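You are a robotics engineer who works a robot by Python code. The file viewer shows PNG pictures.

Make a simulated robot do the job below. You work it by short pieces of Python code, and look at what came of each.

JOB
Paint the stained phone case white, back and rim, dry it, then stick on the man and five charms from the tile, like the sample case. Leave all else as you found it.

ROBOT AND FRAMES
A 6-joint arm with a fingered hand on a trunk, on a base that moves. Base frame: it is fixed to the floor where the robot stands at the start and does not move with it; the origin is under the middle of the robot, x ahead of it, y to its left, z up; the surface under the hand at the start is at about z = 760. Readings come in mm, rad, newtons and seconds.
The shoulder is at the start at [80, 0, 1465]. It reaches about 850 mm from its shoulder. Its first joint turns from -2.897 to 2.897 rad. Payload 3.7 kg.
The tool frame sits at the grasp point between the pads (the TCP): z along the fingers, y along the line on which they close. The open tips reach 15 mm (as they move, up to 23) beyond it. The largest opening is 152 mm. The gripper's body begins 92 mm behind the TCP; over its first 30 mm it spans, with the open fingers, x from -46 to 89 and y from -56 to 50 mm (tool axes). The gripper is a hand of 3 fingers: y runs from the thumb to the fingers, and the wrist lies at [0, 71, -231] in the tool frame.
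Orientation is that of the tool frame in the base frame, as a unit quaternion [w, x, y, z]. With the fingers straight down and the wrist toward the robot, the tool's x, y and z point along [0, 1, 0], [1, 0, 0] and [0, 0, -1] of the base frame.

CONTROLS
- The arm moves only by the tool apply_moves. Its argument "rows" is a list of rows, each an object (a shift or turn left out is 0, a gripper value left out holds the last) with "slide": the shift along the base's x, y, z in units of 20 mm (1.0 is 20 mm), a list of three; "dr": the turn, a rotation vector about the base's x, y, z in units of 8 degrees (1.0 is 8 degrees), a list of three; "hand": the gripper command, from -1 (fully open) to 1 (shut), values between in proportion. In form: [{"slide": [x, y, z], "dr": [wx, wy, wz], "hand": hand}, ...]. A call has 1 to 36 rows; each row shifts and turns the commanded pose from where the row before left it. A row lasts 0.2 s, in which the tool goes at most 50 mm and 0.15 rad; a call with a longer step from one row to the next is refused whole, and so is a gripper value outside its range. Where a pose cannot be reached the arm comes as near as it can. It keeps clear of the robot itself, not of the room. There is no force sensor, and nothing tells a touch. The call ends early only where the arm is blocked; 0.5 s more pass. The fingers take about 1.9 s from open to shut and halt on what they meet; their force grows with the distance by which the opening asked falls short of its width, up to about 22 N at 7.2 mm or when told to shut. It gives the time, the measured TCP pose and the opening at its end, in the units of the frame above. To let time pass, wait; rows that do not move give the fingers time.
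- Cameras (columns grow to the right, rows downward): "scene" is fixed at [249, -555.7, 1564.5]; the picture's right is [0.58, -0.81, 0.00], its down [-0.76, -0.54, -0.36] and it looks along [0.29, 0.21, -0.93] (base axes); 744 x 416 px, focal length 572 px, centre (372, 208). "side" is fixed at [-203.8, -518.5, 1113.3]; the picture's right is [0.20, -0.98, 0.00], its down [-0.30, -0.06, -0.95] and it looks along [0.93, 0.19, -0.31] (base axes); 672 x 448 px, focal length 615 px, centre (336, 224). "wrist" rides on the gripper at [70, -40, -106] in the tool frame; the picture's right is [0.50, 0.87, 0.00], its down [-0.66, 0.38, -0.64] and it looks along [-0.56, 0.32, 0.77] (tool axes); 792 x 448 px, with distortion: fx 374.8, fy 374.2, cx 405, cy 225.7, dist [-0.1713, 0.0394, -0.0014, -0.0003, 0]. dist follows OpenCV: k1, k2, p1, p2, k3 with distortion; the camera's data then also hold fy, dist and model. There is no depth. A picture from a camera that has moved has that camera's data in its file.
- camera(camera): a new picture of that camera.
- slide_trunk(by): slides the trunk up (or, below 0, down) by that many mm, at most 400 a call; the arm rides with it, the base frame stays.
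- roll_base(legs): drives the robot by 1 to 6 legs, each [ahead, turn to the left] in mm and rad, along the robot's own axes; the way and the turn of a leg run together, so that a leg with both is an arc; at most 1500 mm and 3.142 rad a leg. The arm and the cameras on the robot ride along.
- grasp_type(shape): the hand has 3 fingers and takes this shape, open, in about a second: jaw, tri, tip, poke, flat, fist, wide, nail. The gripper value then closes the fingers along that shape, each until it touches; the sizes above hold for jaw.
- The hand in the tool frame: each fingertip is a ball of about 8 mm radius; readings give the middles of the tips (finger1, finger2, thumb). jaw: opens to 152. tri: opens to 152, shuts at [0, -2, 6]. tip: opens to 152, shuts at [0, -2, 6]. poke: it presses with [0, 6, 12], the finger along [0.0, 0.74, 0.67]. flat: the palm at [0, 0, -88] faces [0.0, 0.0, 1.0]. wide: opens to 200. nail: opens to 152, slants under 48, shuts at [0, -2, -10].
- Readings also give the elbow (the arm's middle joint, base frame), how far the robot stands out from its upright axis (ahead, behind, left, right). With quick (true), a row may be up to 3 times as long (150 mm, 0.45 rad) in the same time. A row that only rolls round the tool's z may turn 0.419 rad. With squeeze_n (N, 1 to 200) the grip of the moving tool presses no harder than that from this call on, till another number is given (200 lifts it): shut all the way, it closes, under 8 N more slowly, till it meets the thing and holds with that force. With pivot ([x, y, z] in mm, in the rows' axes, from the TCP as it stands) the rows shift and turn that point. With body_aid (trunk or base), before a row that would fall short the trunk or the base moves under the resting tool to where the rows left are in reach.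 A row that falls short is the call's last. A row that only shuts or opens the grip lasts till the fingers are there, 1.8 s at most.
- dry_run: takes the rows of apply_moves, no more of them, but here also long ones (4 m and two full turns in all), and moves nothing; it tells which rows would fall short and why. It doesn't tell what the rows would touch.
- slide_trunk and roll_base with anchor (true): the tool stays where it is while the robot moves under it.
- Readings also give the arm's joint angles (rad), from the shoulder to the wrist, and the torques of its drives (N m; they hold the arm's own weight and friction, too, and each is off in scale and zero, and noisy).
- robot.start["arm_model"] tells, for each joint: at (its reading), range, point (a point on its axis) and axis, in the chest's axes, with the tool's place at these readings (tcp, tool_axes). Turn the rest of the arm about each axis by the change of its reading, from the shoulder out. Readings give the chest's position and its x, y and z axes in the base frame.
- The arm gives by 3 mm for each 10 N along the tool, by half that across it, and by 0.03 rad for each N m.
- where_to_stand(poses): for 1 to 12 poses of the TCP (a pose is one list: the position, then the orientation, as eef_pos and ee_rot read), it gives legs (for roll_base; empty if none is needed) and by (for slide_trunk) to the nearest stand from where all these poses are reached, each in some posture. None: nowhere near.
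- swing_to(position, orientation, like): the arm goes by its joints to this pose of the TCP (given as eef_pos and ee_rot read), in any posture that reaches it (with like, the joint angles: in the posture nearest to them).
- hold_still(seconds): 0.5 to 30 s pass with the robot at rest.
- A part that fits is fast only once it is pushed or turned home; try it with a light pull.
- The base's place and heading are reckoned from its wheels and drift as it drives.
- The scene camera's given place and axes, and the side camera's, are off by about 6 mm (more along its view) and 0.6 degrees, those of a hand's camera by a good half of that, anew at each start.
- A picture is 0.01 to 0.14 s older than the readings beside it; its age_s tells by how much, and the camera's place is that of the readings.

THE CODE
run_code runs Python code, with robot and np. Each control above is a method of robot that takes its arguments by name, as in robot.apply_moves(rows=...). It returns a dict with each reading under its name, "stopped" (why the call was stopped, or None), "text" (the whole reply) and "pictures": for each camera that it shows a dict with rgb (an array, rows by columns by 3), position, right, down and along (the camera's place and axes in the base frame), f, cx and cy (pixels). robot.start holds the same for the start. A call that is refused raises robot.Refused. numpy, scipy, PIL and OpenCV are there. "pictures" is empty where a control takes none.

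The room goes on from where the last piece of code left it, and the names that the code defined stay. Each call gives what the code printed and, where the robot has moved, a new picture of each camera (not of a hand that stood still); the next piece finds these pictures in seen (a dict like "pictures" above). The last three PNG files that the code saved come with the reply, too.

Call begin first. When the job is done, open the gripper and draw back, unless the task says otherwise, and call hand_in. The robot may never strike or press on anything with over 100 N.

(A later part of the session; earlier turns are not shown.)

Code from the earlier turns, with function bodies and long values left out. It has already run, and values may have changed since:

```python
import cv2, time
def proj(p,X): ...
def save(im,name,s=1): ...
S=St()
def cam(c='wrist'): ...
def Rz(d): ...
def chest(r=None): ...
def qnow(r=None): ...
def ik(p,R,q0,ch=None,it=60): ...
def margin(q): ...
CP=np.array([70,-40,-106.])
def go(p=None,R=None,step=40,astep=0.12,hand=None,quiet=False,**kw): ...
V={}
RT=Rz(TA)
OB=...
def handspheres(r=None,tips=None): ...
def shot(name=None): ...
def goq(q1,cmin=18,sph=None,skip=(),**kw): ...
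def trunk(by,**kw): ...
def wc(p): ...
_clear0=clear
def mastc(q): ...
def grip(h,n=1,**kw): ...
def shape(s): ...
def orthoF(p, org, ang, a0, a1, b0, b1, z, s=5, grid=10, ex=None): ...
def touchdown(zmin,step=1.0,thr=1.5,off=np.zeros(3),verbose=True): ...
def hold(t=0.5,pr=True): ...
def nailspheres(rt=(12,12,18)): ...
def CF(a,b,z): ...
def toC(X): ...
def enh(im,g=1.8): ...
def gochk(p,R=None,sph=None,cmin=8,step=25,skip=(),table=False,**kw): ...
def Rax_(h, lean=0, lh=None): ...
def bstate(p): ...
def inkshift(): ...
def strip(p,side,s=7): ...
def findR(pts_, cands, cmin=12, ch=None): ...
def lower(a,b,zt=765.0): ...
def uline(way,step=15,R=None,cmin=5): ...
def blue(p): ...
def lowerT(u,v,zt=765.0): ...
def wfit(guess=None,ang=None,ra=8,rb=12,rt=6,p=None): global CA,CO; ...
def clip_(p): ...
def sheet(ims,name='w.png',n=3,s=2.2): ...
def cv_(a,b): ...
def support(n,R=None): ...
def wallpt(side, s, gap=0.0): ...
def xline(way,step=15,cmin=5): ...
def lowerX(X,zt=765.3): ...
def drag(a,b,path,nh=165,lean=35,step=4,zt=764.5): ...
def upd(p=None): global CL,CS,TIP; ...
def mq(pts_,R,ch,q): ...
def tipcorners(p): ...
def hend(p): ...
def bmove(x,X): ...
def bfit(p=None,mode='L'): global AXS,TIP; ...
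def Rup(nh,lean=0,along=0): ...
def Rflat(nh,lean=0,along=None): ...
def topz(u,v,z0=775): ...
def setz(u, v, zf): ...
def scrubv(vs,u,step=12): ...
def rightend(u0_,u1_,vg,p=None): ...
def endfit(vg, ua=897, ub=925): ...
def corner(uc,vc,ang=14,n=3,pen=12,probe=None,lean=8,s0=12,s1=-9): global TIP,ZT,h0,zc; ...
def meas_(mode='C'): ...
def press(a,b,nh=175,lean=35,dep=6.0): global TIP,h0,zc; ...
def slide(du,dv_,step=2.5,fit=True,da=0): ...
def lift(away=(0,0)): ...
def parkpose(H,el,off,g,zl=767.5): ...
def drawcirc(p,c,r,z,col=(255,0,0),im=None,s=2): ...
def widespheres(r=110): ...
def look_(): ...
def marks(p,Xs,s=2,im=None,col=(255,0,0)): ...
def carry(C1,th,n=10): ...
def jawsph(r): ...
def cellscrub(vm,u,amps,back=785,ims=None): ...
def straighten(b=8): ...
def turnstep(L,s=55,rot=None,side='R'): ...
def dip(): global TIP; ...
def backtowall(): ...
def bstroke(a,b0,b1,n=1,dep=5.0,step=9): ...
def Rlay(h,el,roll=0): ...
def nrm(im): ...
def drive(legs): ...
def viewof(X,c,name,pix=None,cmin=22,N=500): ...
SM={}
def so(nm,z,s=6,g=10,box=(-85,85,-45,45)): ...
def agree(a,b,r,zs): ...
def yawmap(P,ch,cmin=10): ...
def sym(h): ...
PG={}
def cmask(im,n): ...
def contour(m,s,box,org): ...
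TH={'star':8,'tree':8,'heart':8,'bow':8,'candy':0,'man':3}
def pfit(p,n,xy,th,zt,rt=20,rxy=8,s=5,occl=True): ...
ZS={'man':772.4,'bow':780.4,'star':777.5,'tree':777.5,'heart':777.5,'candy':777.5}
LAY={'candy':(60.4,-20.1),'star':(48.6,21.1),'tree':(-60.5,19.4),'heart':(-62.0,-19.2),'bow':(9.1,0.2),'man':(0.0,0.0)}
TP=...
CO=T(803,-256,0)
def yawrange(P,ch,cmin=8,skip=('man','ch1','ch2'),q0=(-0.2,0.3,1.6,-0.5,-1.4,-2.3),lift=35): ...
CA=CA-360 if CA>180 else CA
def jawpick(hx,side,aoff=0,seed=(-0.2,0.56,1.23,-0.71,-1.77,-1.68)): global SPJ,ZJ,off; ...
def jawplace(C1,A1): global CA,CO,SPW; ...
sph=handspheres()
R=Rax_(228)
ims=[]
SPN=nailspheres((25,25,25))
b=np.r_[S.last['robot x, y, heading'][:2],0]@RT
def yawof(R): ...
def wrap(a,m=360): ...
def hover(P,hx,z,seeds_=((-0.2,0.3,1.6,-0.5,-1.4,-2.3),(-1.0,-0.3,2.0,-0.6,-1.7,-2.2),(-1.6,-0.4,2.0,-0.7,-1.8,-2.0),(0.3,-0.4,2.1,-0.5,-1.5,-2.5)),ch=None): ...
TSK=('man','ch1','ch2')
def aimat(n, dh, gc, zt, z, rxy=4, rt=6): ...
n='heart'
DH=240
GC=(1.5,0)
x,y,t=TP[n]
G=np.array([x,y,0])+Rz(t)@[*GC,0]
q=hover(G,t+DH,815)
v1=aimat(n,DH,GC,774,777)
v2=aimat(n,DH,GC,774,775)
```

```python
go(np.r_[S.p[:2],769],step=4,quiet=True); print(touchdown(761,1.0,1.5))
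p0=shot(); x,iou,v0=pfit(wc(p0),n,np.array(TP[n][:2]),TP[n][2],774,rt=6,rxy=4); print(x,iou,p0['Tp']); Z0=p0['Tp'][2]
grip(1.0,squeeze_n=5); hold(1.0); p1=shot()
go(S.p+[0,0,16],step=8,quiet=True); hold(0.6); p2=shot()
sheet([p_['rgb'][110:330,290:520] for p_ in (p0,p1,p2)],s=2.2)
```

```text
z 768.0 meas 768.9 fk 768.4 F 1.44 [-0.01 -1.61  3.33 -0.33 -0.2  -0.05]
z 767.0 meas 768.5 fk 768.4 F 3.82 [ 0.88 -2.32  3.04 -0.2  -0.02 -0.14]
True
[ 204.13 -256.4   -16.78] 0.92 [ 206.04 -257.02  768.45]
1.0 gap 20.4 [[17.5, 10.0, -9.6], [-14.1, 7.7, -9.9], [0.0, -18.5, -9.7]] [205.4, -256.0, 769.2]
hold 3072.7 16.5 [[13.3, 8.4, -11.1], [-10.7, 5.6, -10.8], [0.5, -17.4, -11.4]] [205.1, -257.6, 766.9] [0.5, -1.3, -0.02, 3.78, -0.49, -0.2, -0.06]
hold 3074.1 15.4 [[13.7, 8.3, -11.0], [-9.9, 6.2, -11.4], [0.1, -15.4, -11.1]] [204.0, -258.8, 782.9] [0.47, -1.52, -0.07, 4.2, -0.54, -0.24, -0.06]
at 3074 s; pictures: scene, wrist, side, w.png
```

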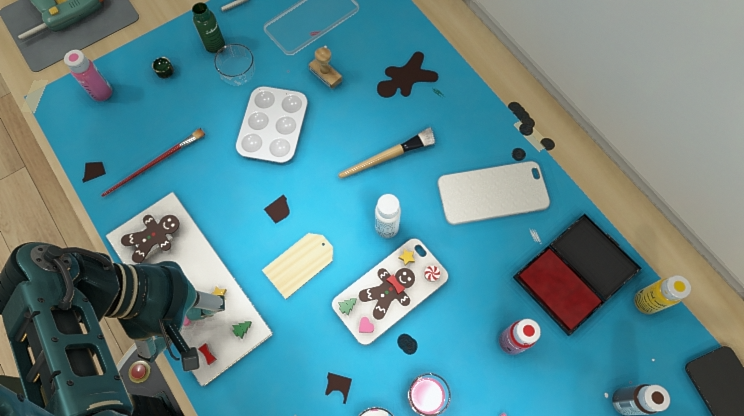

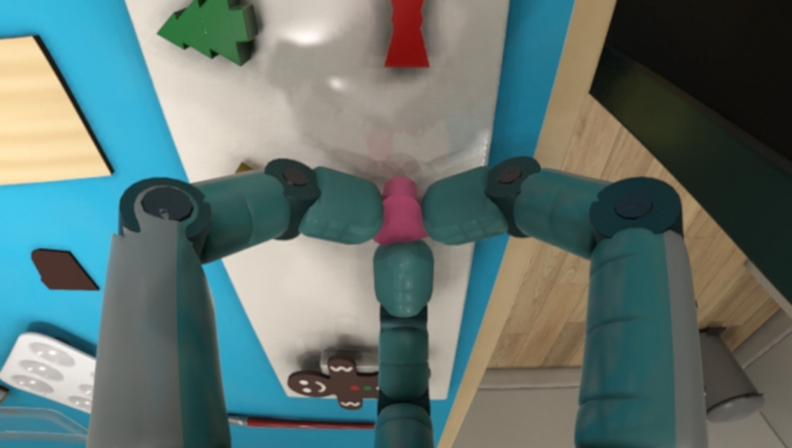

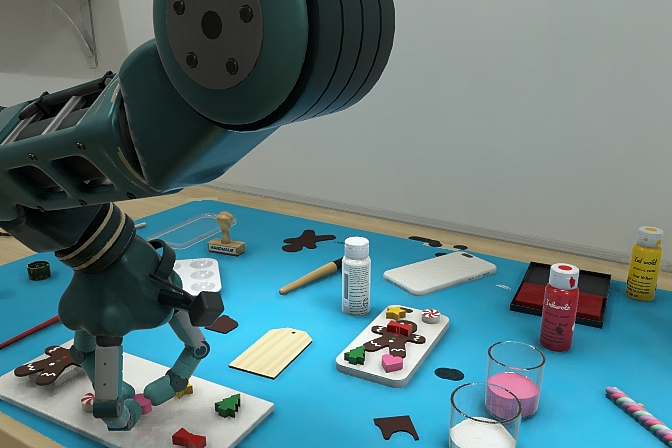

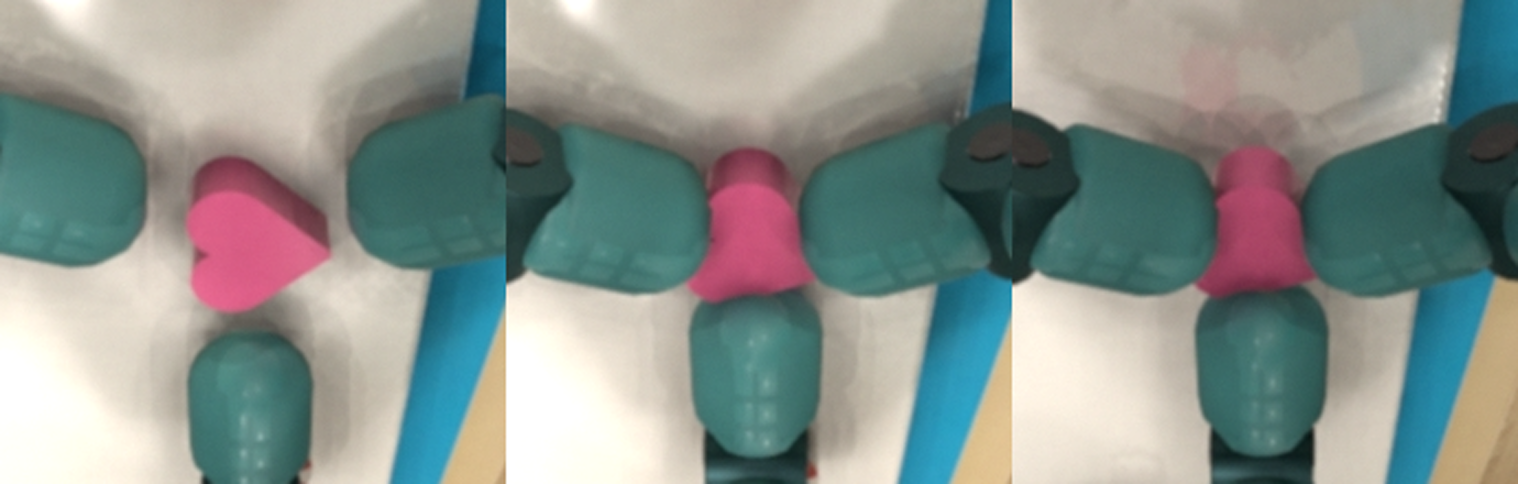

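```python
ims=[]
for zt in (773,775,777,779):
    x,iou,v=pfit(wc(p0),n,np.array(TP[n][:2]),TP[n][2],zt,rt=6,rxy=6); print('before',zt,x,iou)
for zt in (774,776):
    x,iou,v=pfit(wc(p1),n,p1['Tp'][:2],TP[n][2]-25,zt,rt=25,rxy=6); print('closed',zt,x,iou); ims.append(v)
    x,iou,v=pfit(wc(p2),n,p2['Tp'][:2],TP[n][2]-25,zt+p2['Tp'][2]-p1['Tp'][2],rt=25,rxy=6); print('lifted',zt,x,iou,p2['Tp']); ims.append(v)
sheet(ims,n=4,s=1.3)
# height of the charm tops from the views with different camera places
for m in ('bow','tree'):
  for zt in (772,774,776,778):
    o=[pfit(wc(p_),m,np.array(TP[m][:2]),TP[m][2],zt,rt=3,rxy=6)[:2] for p_ in (V['t1'],V['tl1'],p0)]; print(m,zt,[(a[:2].round(1).tolist(),b) for a,b in o])
```

```text
before 773 [ 204.52 -255.4   -16.64] 0.91
before 775 [ 203.93 -257.02  -17.03] 0.92
before 777 [ 203.34 -258.55  -17.1 ] 0.92
before 779 [ 202.9  -260.16  -16.96] 0.9
closed 774 [ 205.68 -257.11  -50.6 ] 0.88
lifted 774 [ 205.88 -258.78  -53.91] 0.88 [ 205.68 -257.38  782.53]
closed 776 [ 205.3  -258.77  -51.8 ] 0.88
lifted 776 [ 205.49 -260.33  -55.08] 0.87 [ 205.68 -257.38  782.53]
bow 772 [([184.7, -317.9], 0.63), ([185.4, -317.7], 0.83), ([186.4, -314.2], 0.9)]
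bow 774 [([185.6, -317.5], 0.62), ([186.0, -317.3], 0.81), ([186.2, -315.0], 0.9)]
bow 776 [([186.9, -316.7], 0.61), ([186.3, -317.2], 0.79), ([186.0, -315.6], 0.89)]
bow 778 [([187.9, -315.9], 0.59), ([187.0, -316.9], 0.78), ([185.8, -316.2], 0.88)]
tree 772 [([241.4, -336.2], 0.87), ([242.3, -335.2], 0.82), ([244.5, -332.8], 0.86)]
tree 774 [([242.0, -335.2], 0.86), ([242.2, -334.9], 0.82), ([243.1, -332.9], 0.86)]
tree 776 [([242.7, -334.2], 0.85), ([242.2, -334.7], 0.82), ([241.7, -332.9], 0.86)]
tree 778 [([243.3, -333.0], 0.83), ([242.1, -334.5], 0.82), ([240.5, -333.0], 0.84)]
at 3074 s; pictures: w.png
```

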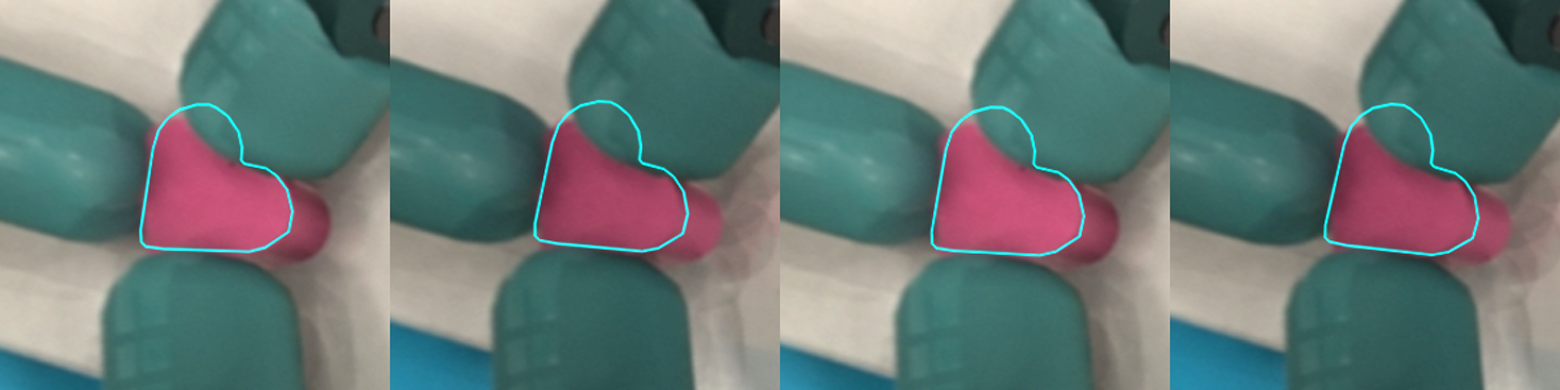

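```python
def inhand(n,th0,dz=8.0,rt=12,p=None,xy=None):
    # pose of the held piece in the tool frame (place of its origin, heading minus the hand's)
    p=shot() if p is None else p; zt=p['Tp'][2]+dz
    g=p['Tp'][:2] if xy is None else (p['Tp']+p['TR']@np.r_[xy,0])[:2]
    x,iou,v=pfit(wc(p),n,g,yawof(p['TR'])+th0,zt,rt=rt,rxy=5)
    o=p['TR'].T@(np.r_[x[:2],zt]-p['Tp']); return o,wrap(x[2]-yawof(p['TR'])),iou,v
def target(n,o,dth):
    hx=(CA-dth)%360; R=Rax_(hx); X=CF(*LAY[n],0); return np.r_[(X-R@np.r_[o[:2],0])[:2],0],hx
def transit(P,hx,zc,zh=812,sph=None,seeds_=((-0.1,0.5,1.3,-0.4,-1.3,-2.5),(-0.1,0.5,1.3,-0.7,-1.6,-1.7))):
    sph=SPN if sph is None else sph
    cp,cR=chest(); ch=(np.r_[cp[:2],zc],cR); dz=cp[2]-zc
    q0=hover(P,hx,768,seeds_,ch); q=hover(P,hx,zh,[q0],ch); print('place posture',q0,q,_clear0(np.r_[P[:2],768],Rax_(hx),q0,ch,sph,('case',),False))
    goq(q,sph=sph,quiet=True,cmin=15)
    assert _clear0(S.p-[0,0,dz],S.R,qnow(),ch,sph,('case',),True)[0]>5
    trunk(-dz)
o,dth,iou,v=inhand(n,83); print(o,dth,iou); P,hx=target(n,o,dth); print(P@RT,hx)
gochk(S.p+[0,0,40],sph=SPN,skip=TSK,step=15)
transit(P,hx,1270)
p=shot(); wfit(p=p); o,dth,iou,v=inhand(n,dth,p=p); print(o,dth,iou); save(p,'w.png',1.5)
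```

```text
[ 1.68 -1.72 -7.99] 83.36173363619207 0.87
[ 685.03 -270.58    0.  ] 231.45686802765806
place posture [ 0.03  0.33  1.52 -0.21 -1.19 -2.82] [ 0.03  0.36  1.65 -0.2  -1.34 -2.85] (14.9, 'samp3', 3)
trunk [48.4, -267.2, 1271.8] [559.1, -478.6, 810.1] None
case uv [ 750.34 -283.23] -44.8
[ 1.76 -2.24 -8.  ] 79.71382375679104 0.85
at 3082 s; pictures: scene, wrist, side, w.png
```

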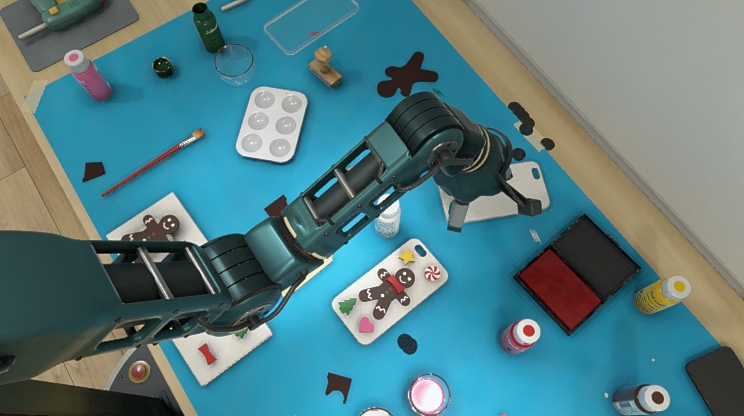

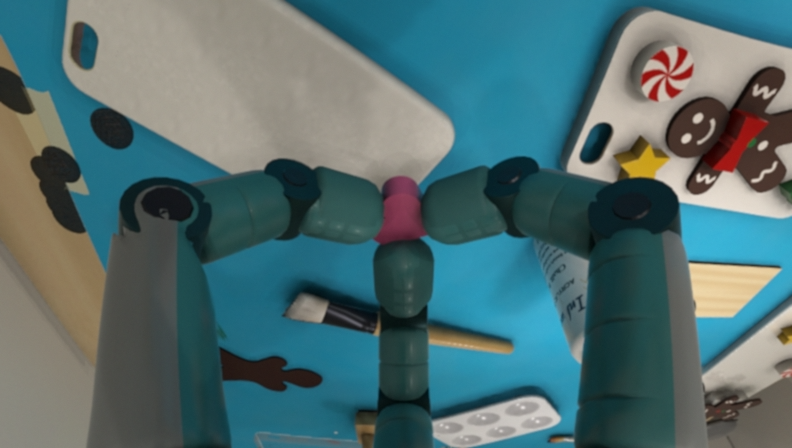

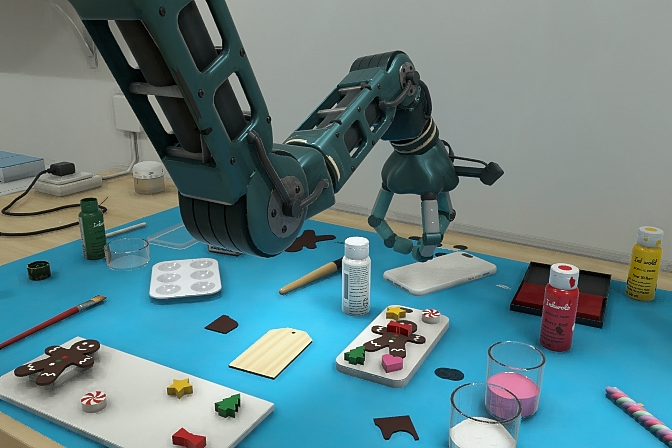

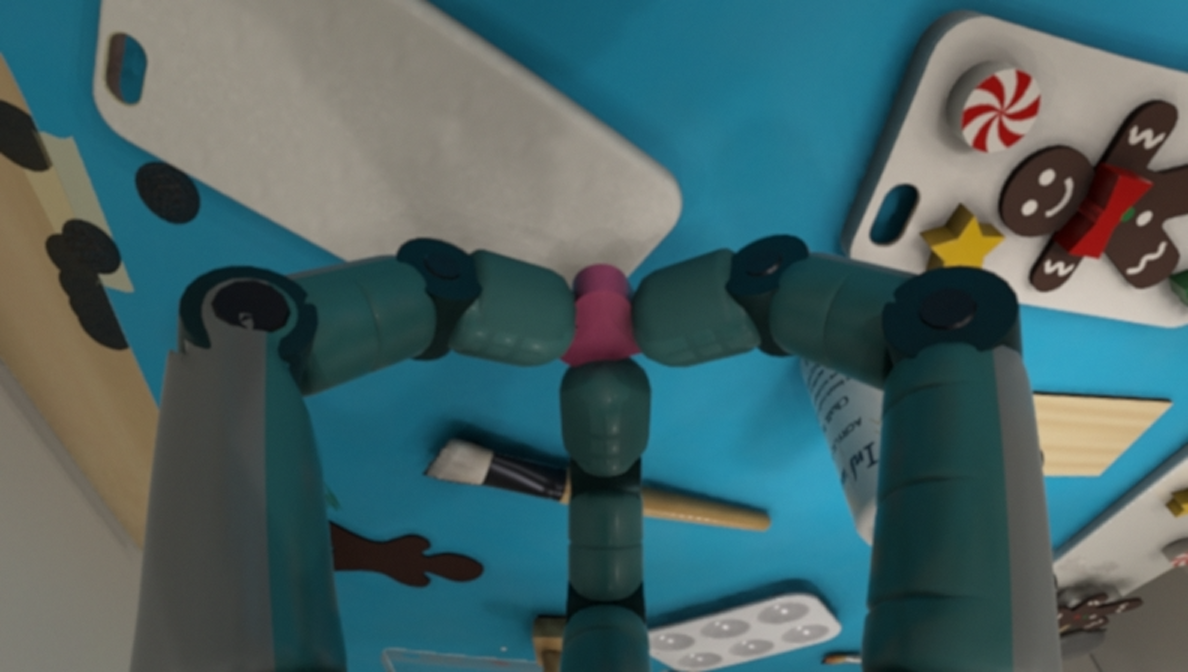

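```python
p=shot(); save(enh(p['rgb'],1.3),'w.png',1.3)
ps=cam('scene'); save(ps,'s.png',1.6)
print(list(SM.keys()) if isinstance(SM,dict) else len(SM))
```

```text
['sm1', 'sm2', 'sm3']
at 3082 s; pictures: w.png, s.png
```

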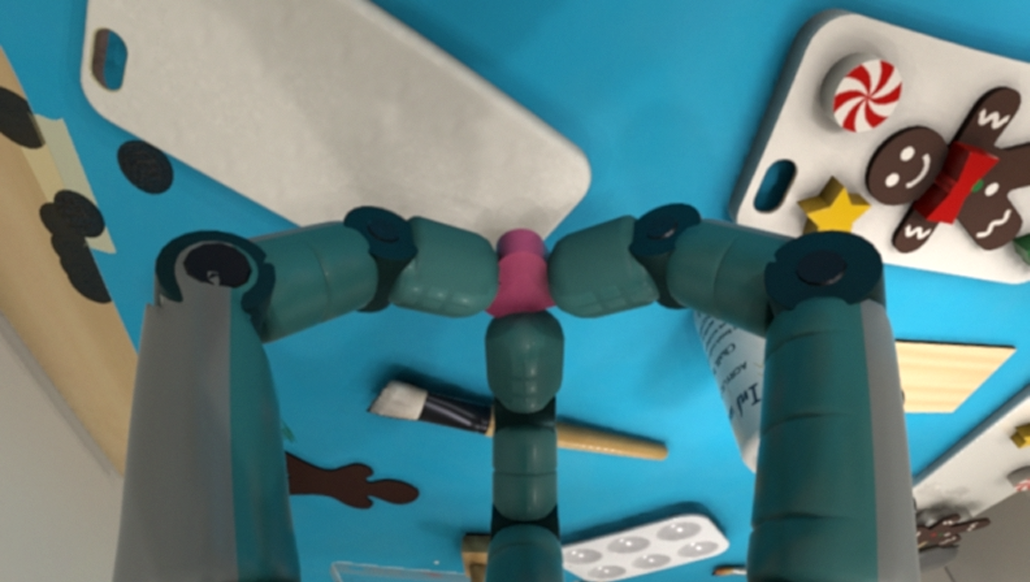

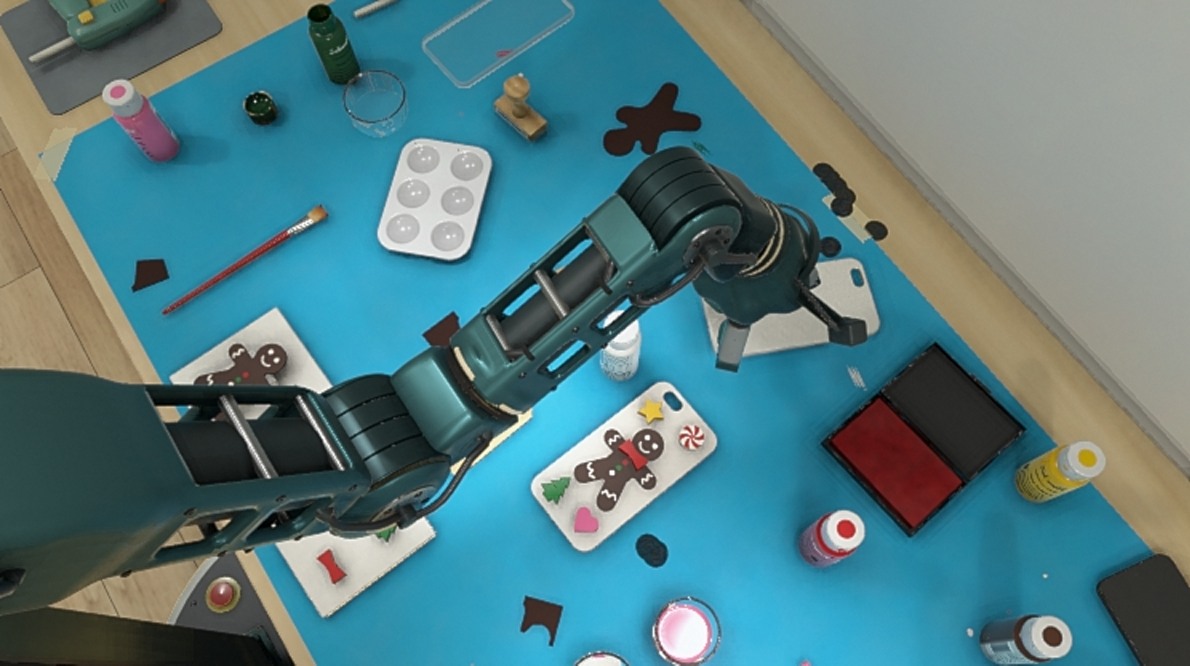

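```python
import time
t0=time.time()
for i in range(8):
    hold(30,False)
    if time.time()-t0>200: break
print(S.last['t'],time.time()-t0,S.last['finger_gap'])
p=shot(); o1,d1,iou,v=inhand('heart',dth,p=p); print(o1,d1,iou); save(v,'w.png',2)
```

```text
3291.7 228.94337463378906 13.7
[ 2.65 -2.88 -8.  ] 74.14184235157259 0.8
at 3292 s; pictures: scene, wrist, side, w.png
```

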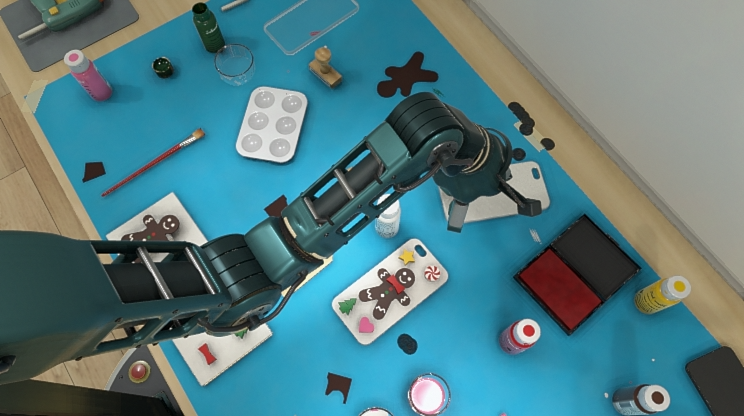

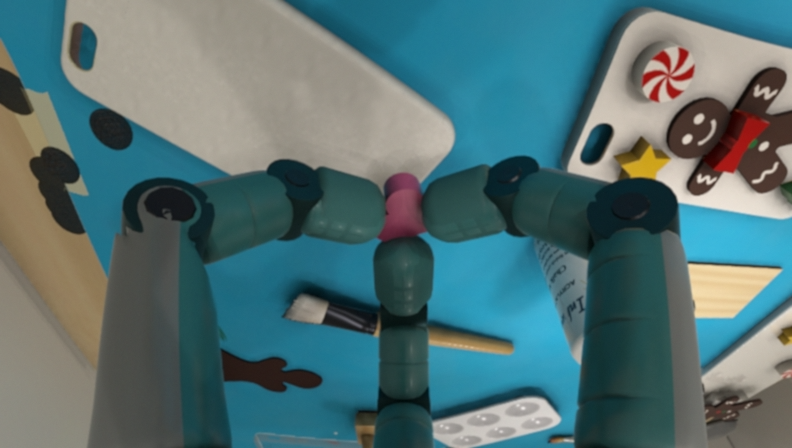

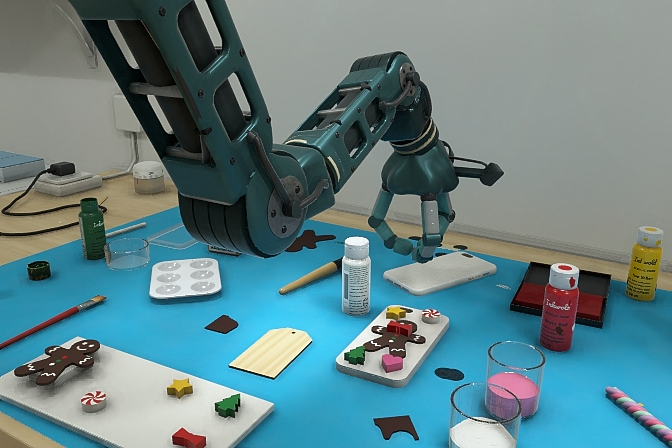

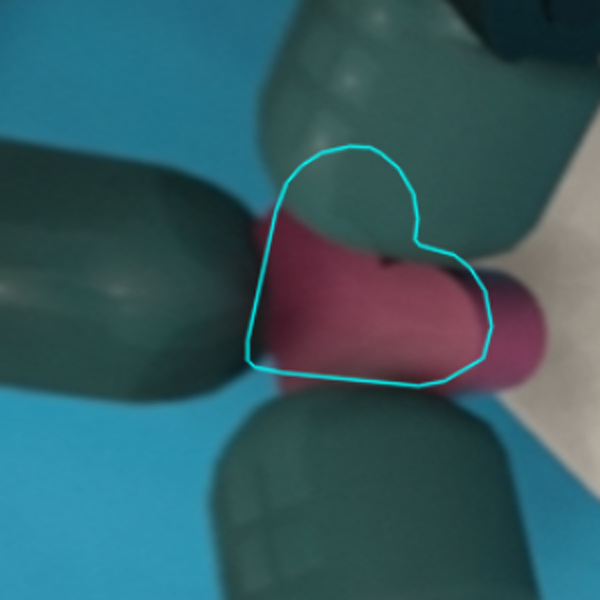

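```python
print(S.last['fingertips'],S.last['eef_pos'],qnow(),yawof(p['TR']))
ims=[]
for dz in (6,8,10):
    o1,d1,iou,v=inhand('heart',82,dz=dz,p=p); print(dz,o1,d1,iou); ims.append(v)
sheet(ims,'w.png',3,1.5)
save(enh(p['rgb'][140:290,320:490],1.6),'w2.png',5)
print(np.round(PG['heart'],1).tolist(),TH)
```

```text
[[14.4, 8.1, -10.5], [-9.2, 5.5, -11.5], [0.2, -16.0, -10.3]] [560.1, -479.5, 811.7] [ 0.03  0.36  1.64 -0.2  -1.33 -2.85] -128.44016737037254
6 [ 1.49 -1.99 -6.  ] 75.04032564586191 0.81
8 [ 2.5  -2.75 -8.  ] 74.24287817224825 0.8
10 [  3.46  -3.79 -10.  ] 70.75648011033178 0.79
[[10.0, 8.4], [9.5, 9.4], [8.1, 10.5], [5.7, 11.5], [3.6, 11.6], [1.6, 11.1], [-0.7, 9.6], [-9.4, 1.8], [-10.4, 0.4], [-10.3, -0.5], [-8.5, -2.4], [0.6, -10.4], [2.7, -11.4], [6.7, -11.8], [9.0, -9.9], [10.3, -7.0], [10.5, -4.5], [10.0, -2.8], [8.0, -0.2], [8.0, 0.4], [9.2, 1.8], [10.2, 3.8], [10.5, 6.4]] {'star': 8, 'tree': 8, 'heart': 8, 'bow': 8, 'candy': 0, 'man': 3}
at 3292 s; pictures: w.png, w2.png
```

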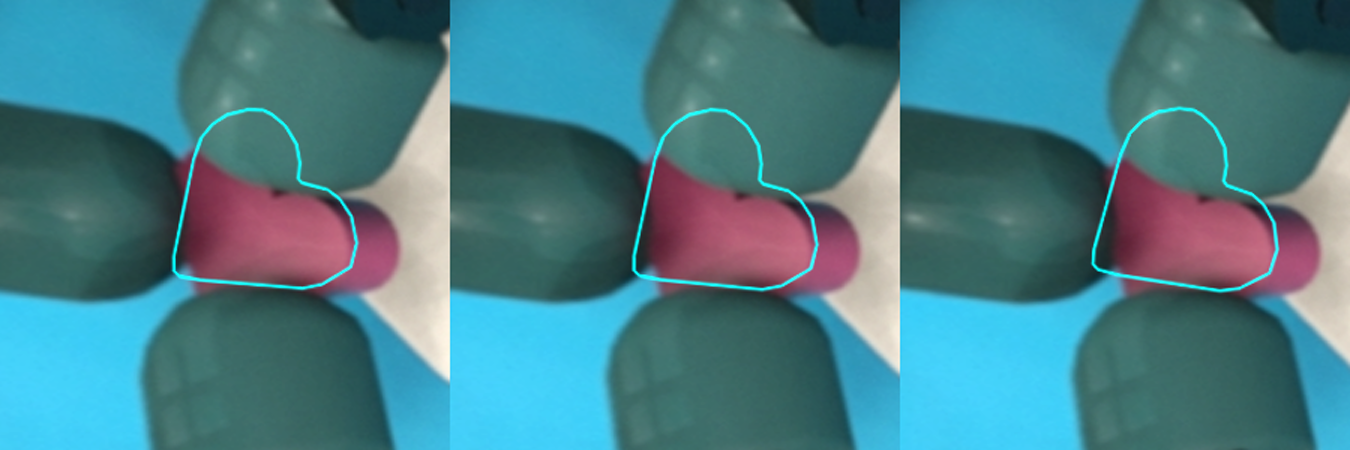

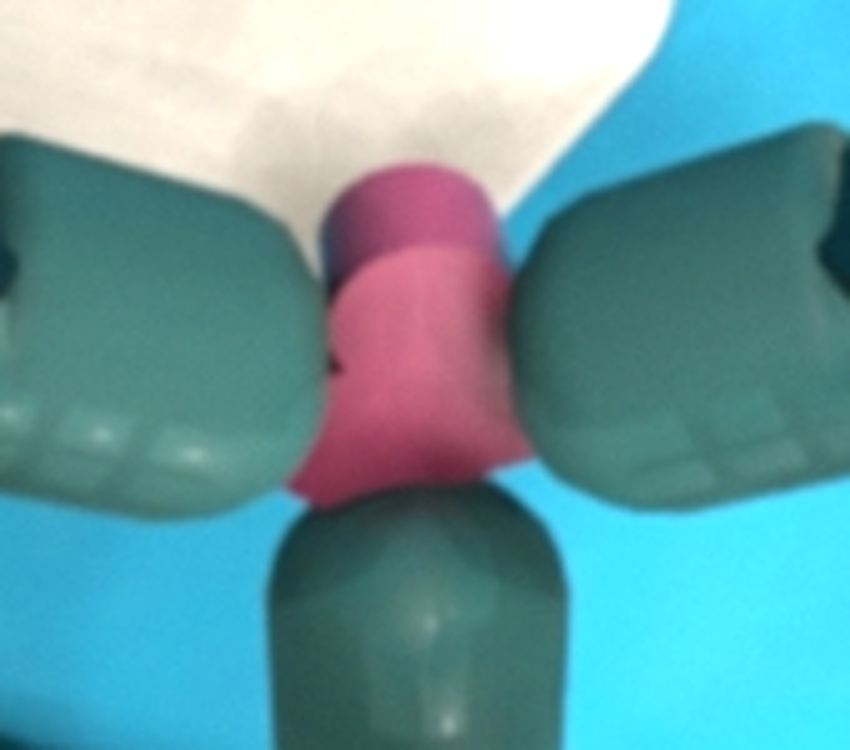

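```python
from scipy.optimize import least_squares
def dense(P,k=12): 
    Q=np.roll(P,-1,0); return np.concatenate([P+(Q-P)*t for t in np.arange(k)/k])
def edgefit(p,n,top,bot,x0,zprior,zs=1.5,extra=None):
    pw=wc(p); D=dense(PG[n],20)
    def uvs(x,dz): X=D@Rz(x[2])[:2,:2].T+x[:2]; return proj(pw,np.c_[X,np.full(len(X),x[3]-dz)])
    def res(x):
        r=[]
        for pts_,dz in ((top,0),(bot,TH[n])):
            if len(pts_): u=uvs(x,dz); r+=list(np.linalg.norm(u[None]-np.array(pts_)[:,None],axis=2).min(1))
        if extra:
            for (ab,uv) in extra:
                X=Rz(x[2])[:2,:2]@np.array(ab)+x[:2]; r+=list(proj(pw,np.array([[*X,x[3]]]))[0]-uv)
        r.append((x[3]-zprior)/zs); return np.array(r)
    s=least_squares(res,np.array(x0,float),diff_step=None,x_scale=[1,1,3,1],method='trf')
    return s.x,s.fun,uvs(s.x,0),uvs(s.x,TH[n])
cvt=lambda L:[((x+.5)/5-.5+320,(y+.5)/5-.5+140) for x,y in L]
top=cvt([(330,325),(345,285),(375,258),(420,245),(470,250),(497,268),(290,488),(308,504),(492,470),(533,458)]); bot=cvt([(325,235),(350,185),(420,163),(480,185),(500,225)])
x,f,u0,u1=edgefit(p,'heart',top,bot,[*p['Tp'][:2],yawof(p['TR'])+88,p['Tp'][2]+8],p['Tp'][2]+8,extra=[((8,0.1),np.array(cvt([(340,368)])[0]))])
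print(x,np.round(f,1)); o2=p['TR'].T@(np.r_[x[:2],x[3]]-p['Tp']); d2=wrap(x[2]-yawof(p['TR'])); print(o2,d2)
im=cv2.resize(enh(p['rgb'][140:290,320:490],1.6),None,fx=5,fy=5,interpolation=cv2.INTER_CUBIC)
for u,c in ((u0,(0,255,255)),(u1,(255,255,0))):
    for a in (u-[320,140]+.5)*5: cv2.circle(im,tuple(int(t) for t in a),1,c,-1)
save(im,'w.png')
```

```text
[ 560.1  -482.37  -55.53  819.65] [ 1.2  1.1  0.1  0.3  0.1  1.3  1.   1.5  5.7  2.4  1.3  3.3  2.3  0.7  1.6 -4.6 -4.7  0.1]
[ 2.63 -1.7  -8.19] 72.9111907544669
at 3292 s; pictures: w.png
```

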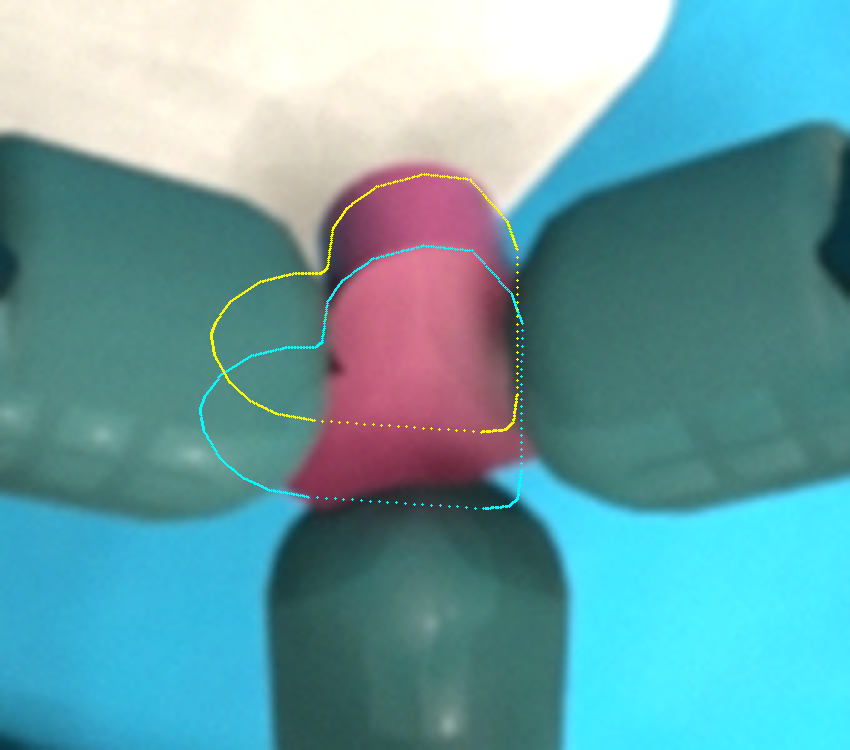

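```python
R_=[]
for a in (80,88,95,102):
  for dx in (-2,0,2):
    for dy in (-2,0,2):
        x,f,u0,u1=edgefit(p,'heart',top,bot,[p['Tp'][0]+dx,p['Tp'][1]+dy,yawof(p['TR'])+a,p['Tp'][2]+8],p['Tp'][2]+8,zs=0.7)
        R_.append(((f**2).sum(),x,f,u0,u1))
R_.sort(key=lambda t:t[0])
for c,x,f,u0,u1 in R_[:5]: print(round(c,1),p['TR'].T@(np.r_[x[:2],x[3]]-p['Tp']),wrap(x[2]-yawof(p['TR'])))
c,x,f,u0,u1=R_[0]; print(np.round(f,1))
im=cv2.resize(enh(p['rgb'][140:290,320:490],1.6),None,fx=5,fy=5,interpolation=cv2.INTER_CUBIC)
for u,c in ((u0,(0,255,255)),(u1,(255,255,0))):
    for a in (u-[320,140]+.5)*5: cv2.circle(im,tuple(int(t) for t in a),1,c,-1)
save(im,'w.png')
```

```text
44.6 [ 3.76  0.64 -6.68] 94.98743981682026
44.6 [ 3.76  0.64 -6.68] 95.02951213306886
45.3 [ 3.98  0.83 -6.72] 97.51738712195322
45.3 [ 3.97  0.82 -6.72] 97.44053776890792
45.3 [ 3.54  0.46 -6.57] 93.02939435569931
[ 1.3  2.   1.9  2.3  0.2  0.3  0.1  1.1  2.5  3.1  0.8  1.8  0.1  0.3  2.2 -1.9]
at 3292 s; pictures: w.png
```

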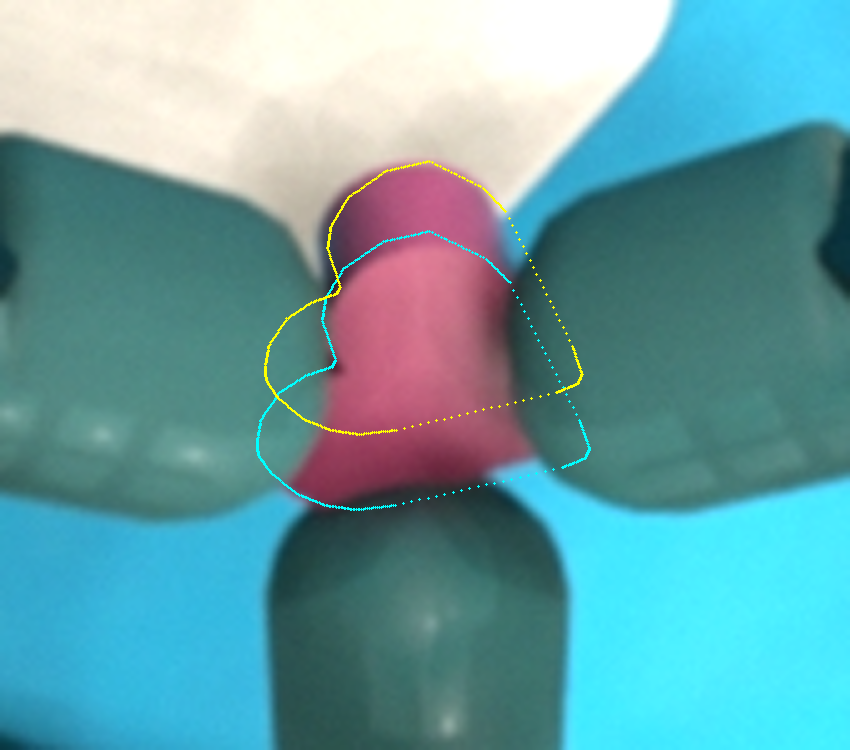

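```python
o=np.array([3.4,0.1,-7.5]); dth=93.5
P,hx=target('heart',o,dth); print(P,hx)
gochk(np.r_[P[:2],800],Rax_(hx),sph=SPN,skip=('case',),step=8,cmin=4); hold(0.5,False)
p=shot(); wfit(p=p,ra=4,rb=4,rt=3)
P,hx=target('heart',o,dth); e=(P-p['Tp'])[:2]; dy=wrap(hx-yawof(p['TR'])); print('err',e,dy,p['Tp'])
go(np.r_[S.p[:2]+e,784],Rz(dy)@S.R,step=6,quiet=True); hold(0.5,False)
p=shot(); wfit(p=p,ra=4,rb=4,rt=3)
P,hx=target('heart',o,dth); e=(P-p['Tp'])[:2]; dy=wrap(hx-yawof(p['TR'])); print('err',e,dy,p['Tp'],p['TR'][:,2])
save(enh(orthoF(wc(p),CO,CA,-90,90,-50,50,769.5,5,10),1.4),'w.png')
```

```text
[ 561.41 -480.96    0.  ] 221.74522974732383
case uv [ 751.23 -282.53] -45.1
err [-0.94  1.64] -0.20814712766718912 [ 563.63 -481.88  800.36]
case uv [ 749.99 -282.06] -45.1
err [-1.04  0.46] -0.2901904680795724 [ 562.72 -479.84  783.4 ] [ 0.  0. -1.]
at 3295 s; pictures: scene, wrist, side, w.png
```

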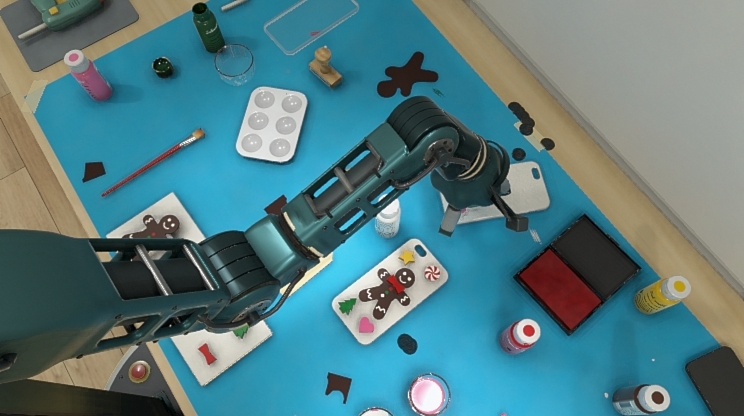

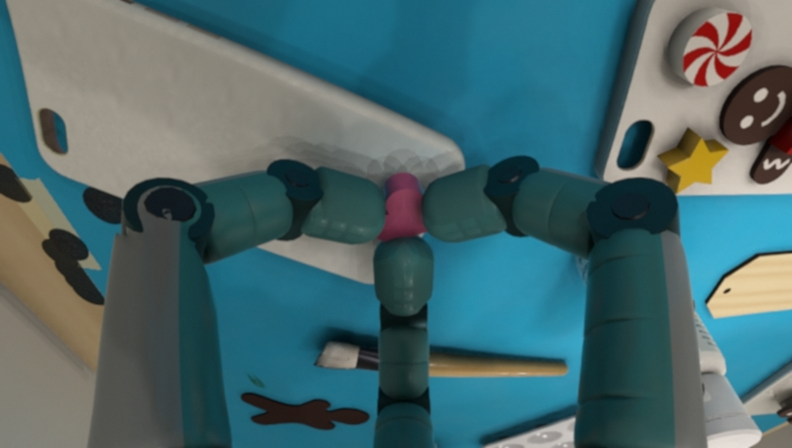

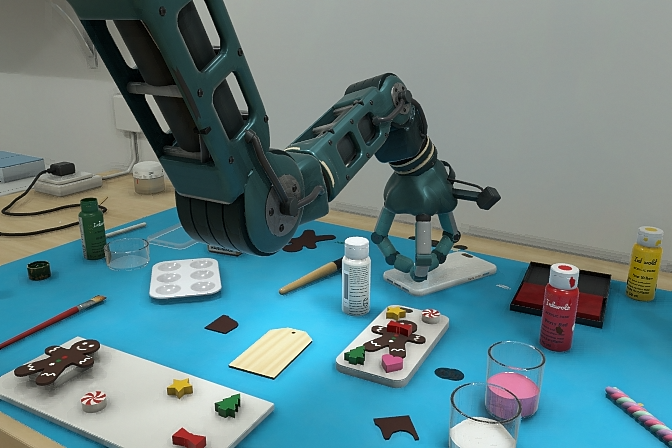

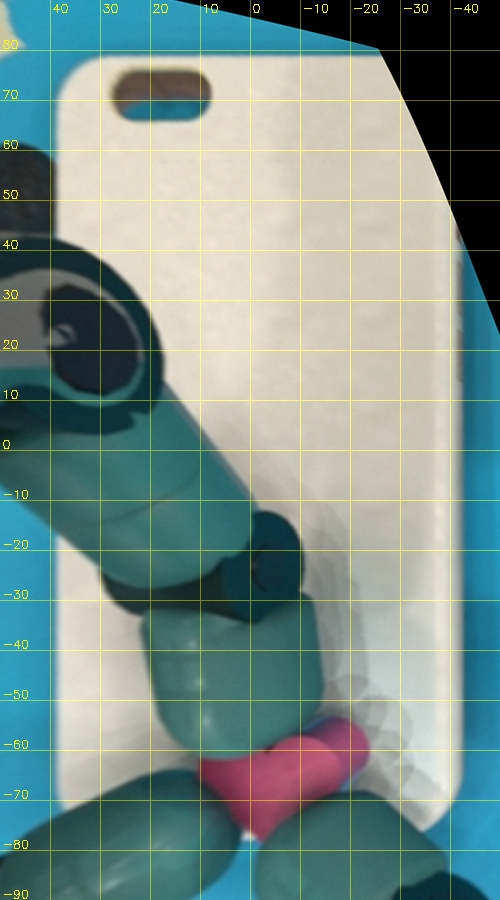

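```python
go(np.r_[S.p[:2]+e,775],Rz(dy)@S.R,step=4,quiet=True); hold(0.5,False)
p=shot(); wfit(p=p,ra=4,rb=4,rt=3)
P,hx=target('heart',o,dth); e=(P-p['Tp'])[:2]; dy=wrap(hx-yawof(p['TR'])); print('err',e,dy,p['Tp'])
go(np.r_[S.p[:2]+e,774],step=4,quiet=True); hold(0.5,False)
print(touchdown(767,0.7,2.0))
p=shot(); print(p['Tp'],S.last['fingertips']); save(enh(p['rgb'][110:330,260:550],1.6),'w.png',3.5)
```

```text
case uv [ 750.46 -281.86] -45.2
err [-0.06 -0.23] 0.2672575268027231 [ 562.27 -479.07  776.17]
z 773.3 meas 775.2 fk 774.4 F 0.38 [ 0.81 12.42  5.17 -0.29  0.46 -0.11]
z 772.6 meas 773.1 fk 773.7 F 0.32 [ 0.51 11.8   5.1  -0.36  0.51 -0.05]
z 771.9 meas 773.1 fk 773.7 F 0.39 [ 0.43 11.62  5.25 -0.32  0.45 -0.07]
z 771.2 meas 772.9 fk 773.4 F 1.47 [ 0.46 11.1   4.87 -0.29  0.33 -0.08]
z 770.5 meas 772.9 fk 773.5 F 2.97 [ 0.49 10.21  3.78 -0.27  0.49  0.01]
True
[ 560.84 -479.6   772.92] [[14.4, 8.1, -10.5], [-9.2, 5.5, -11.5], [0.2, -16.0, -10.3]]
at 3300 s; pictures: scene, wrist, side, w.png
```

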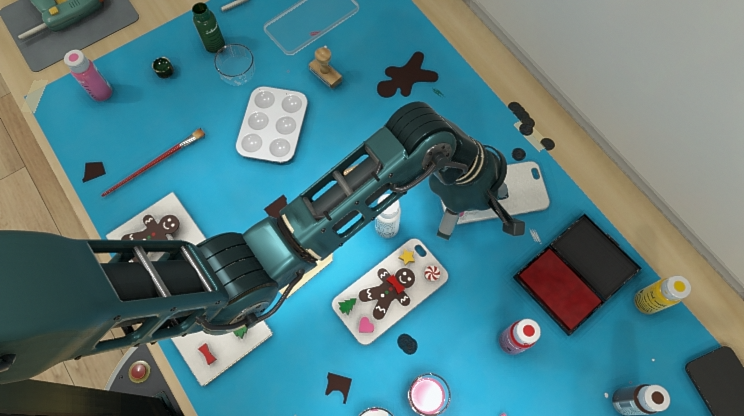

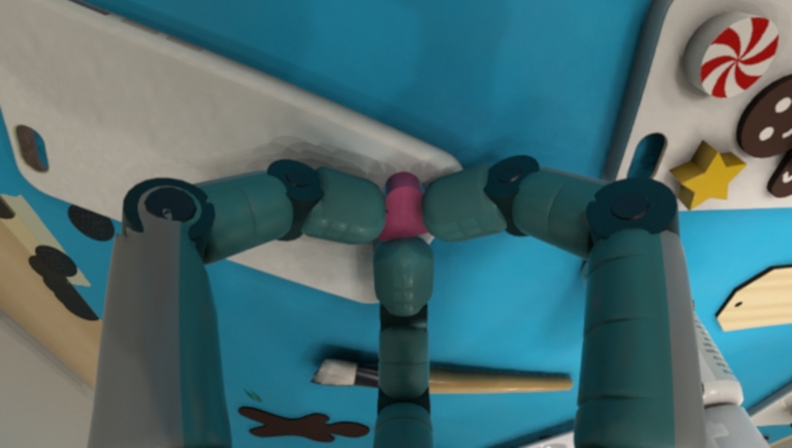

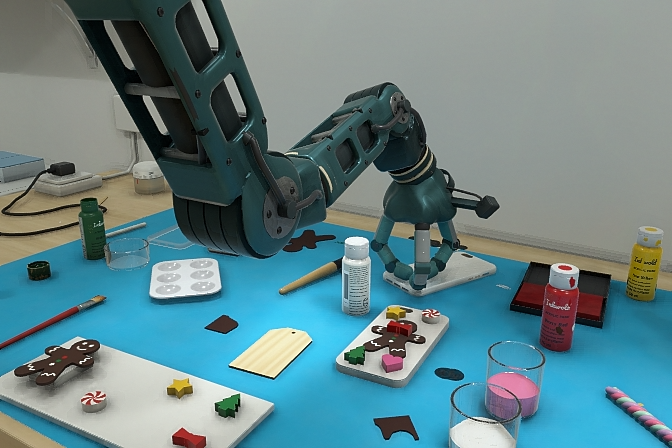

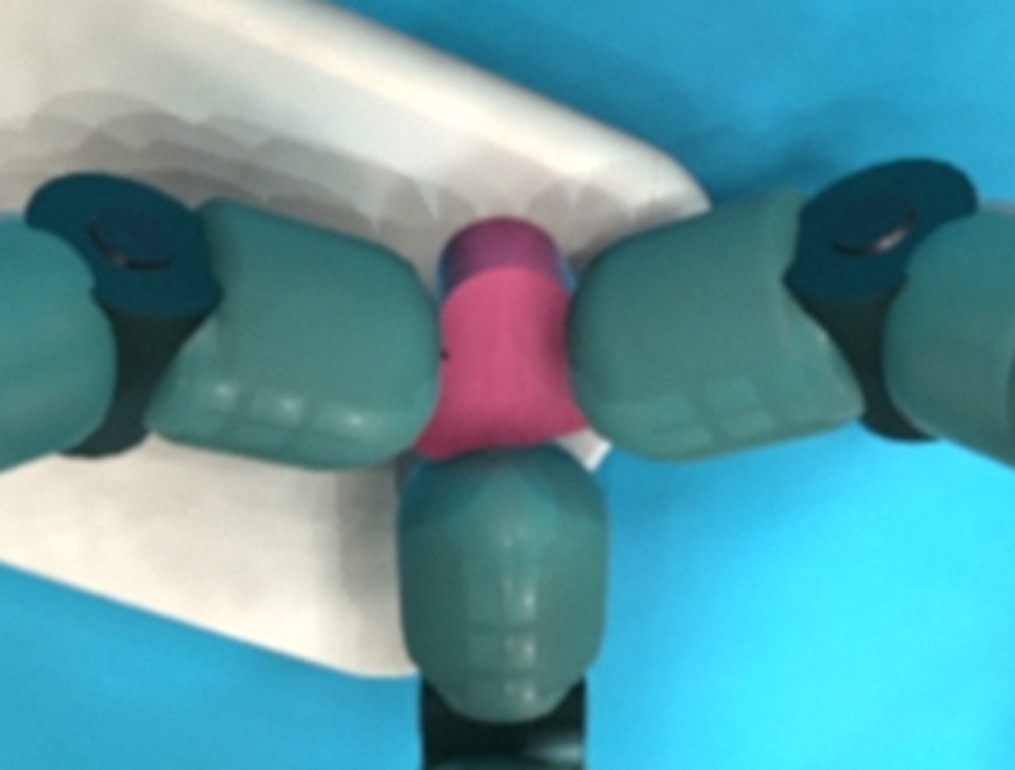

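```python
go(S.p-[0,0,2.0],step=1,quiet=True); hold(3.0)
go(S.p+[0,0,3.6],step=1,quiet=True); hold(0.5)
grip(0.6,n=3); hold(0.5,False)
p0=shot()
go(S.p+[0,0,12],step=4,quiet=True); grip(0.45); go(S.p+[0,0,10],step=5,quiet=True); hold(0.5,False)
p=shot(); wfit(p=p,ra=4,rb=4,rt=3)
def oncase(n,p,rt=15,rxy=6):
    x,iou,v=pfit(wc(p),n,CF(*LAY[n],0)[:2],CA,ZS[n],rt=rt,rxy=rxy); c=toC(np.r_[x[:2],0]); print(n,'at',c[:2].round(1),'want',LAY[n],'rot',round(wrap(x[2]-CA),1),iou); return c[:2],wrap(x[2]-CA),v
c,r,v=oncase('heart',p); save(v,'w2.png',2)
save(enh(np.vstack([p0['rgb'],p['rgb']]),1.4),'w.png',1.2)
```

```text
hold 3303.2 13.9 [[14.4, 8.1, -10.5], [-9.2, 5.5, -11.5], [0.2, -16.0, -10.3]] [561.5, -479.3, 772.8] [0.52, 9.74, -0.05, 3.61, -0.17, 0.35, -0.03]
hold 3304.6 13.3 [[14.0, 8.1, -8.8], [-9.2, 5.5, -11.5], [0.2, -16.0, -10.3]] [561.2, -479.2, 773.2] [0.49, 11.55, -0.02, 5.48, -0.3, 0.45, -0.06]
0.6 gap 29.3 [[19.5, 12.4, -9.9], [-20.3, 10.9, -10.1], [-0.4, -23.1, -10.0]] [561.2, -479.2, 773.1]
0.45 gap 41.2 [[25.2, 15.0, -9.7], [-24.8, 14.7, -10.2], [-0.2, -30.5, -9.2]] [561.0, -478.0, 784.1]
case uv [ 750.65 -281.14] -45.2
heart at [-63.4 -19. ] want (-62.0, -19.2) rot 2.3 0.88
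at 3310 s; pictures: scene, wrist, side, w2.png, w.png
```

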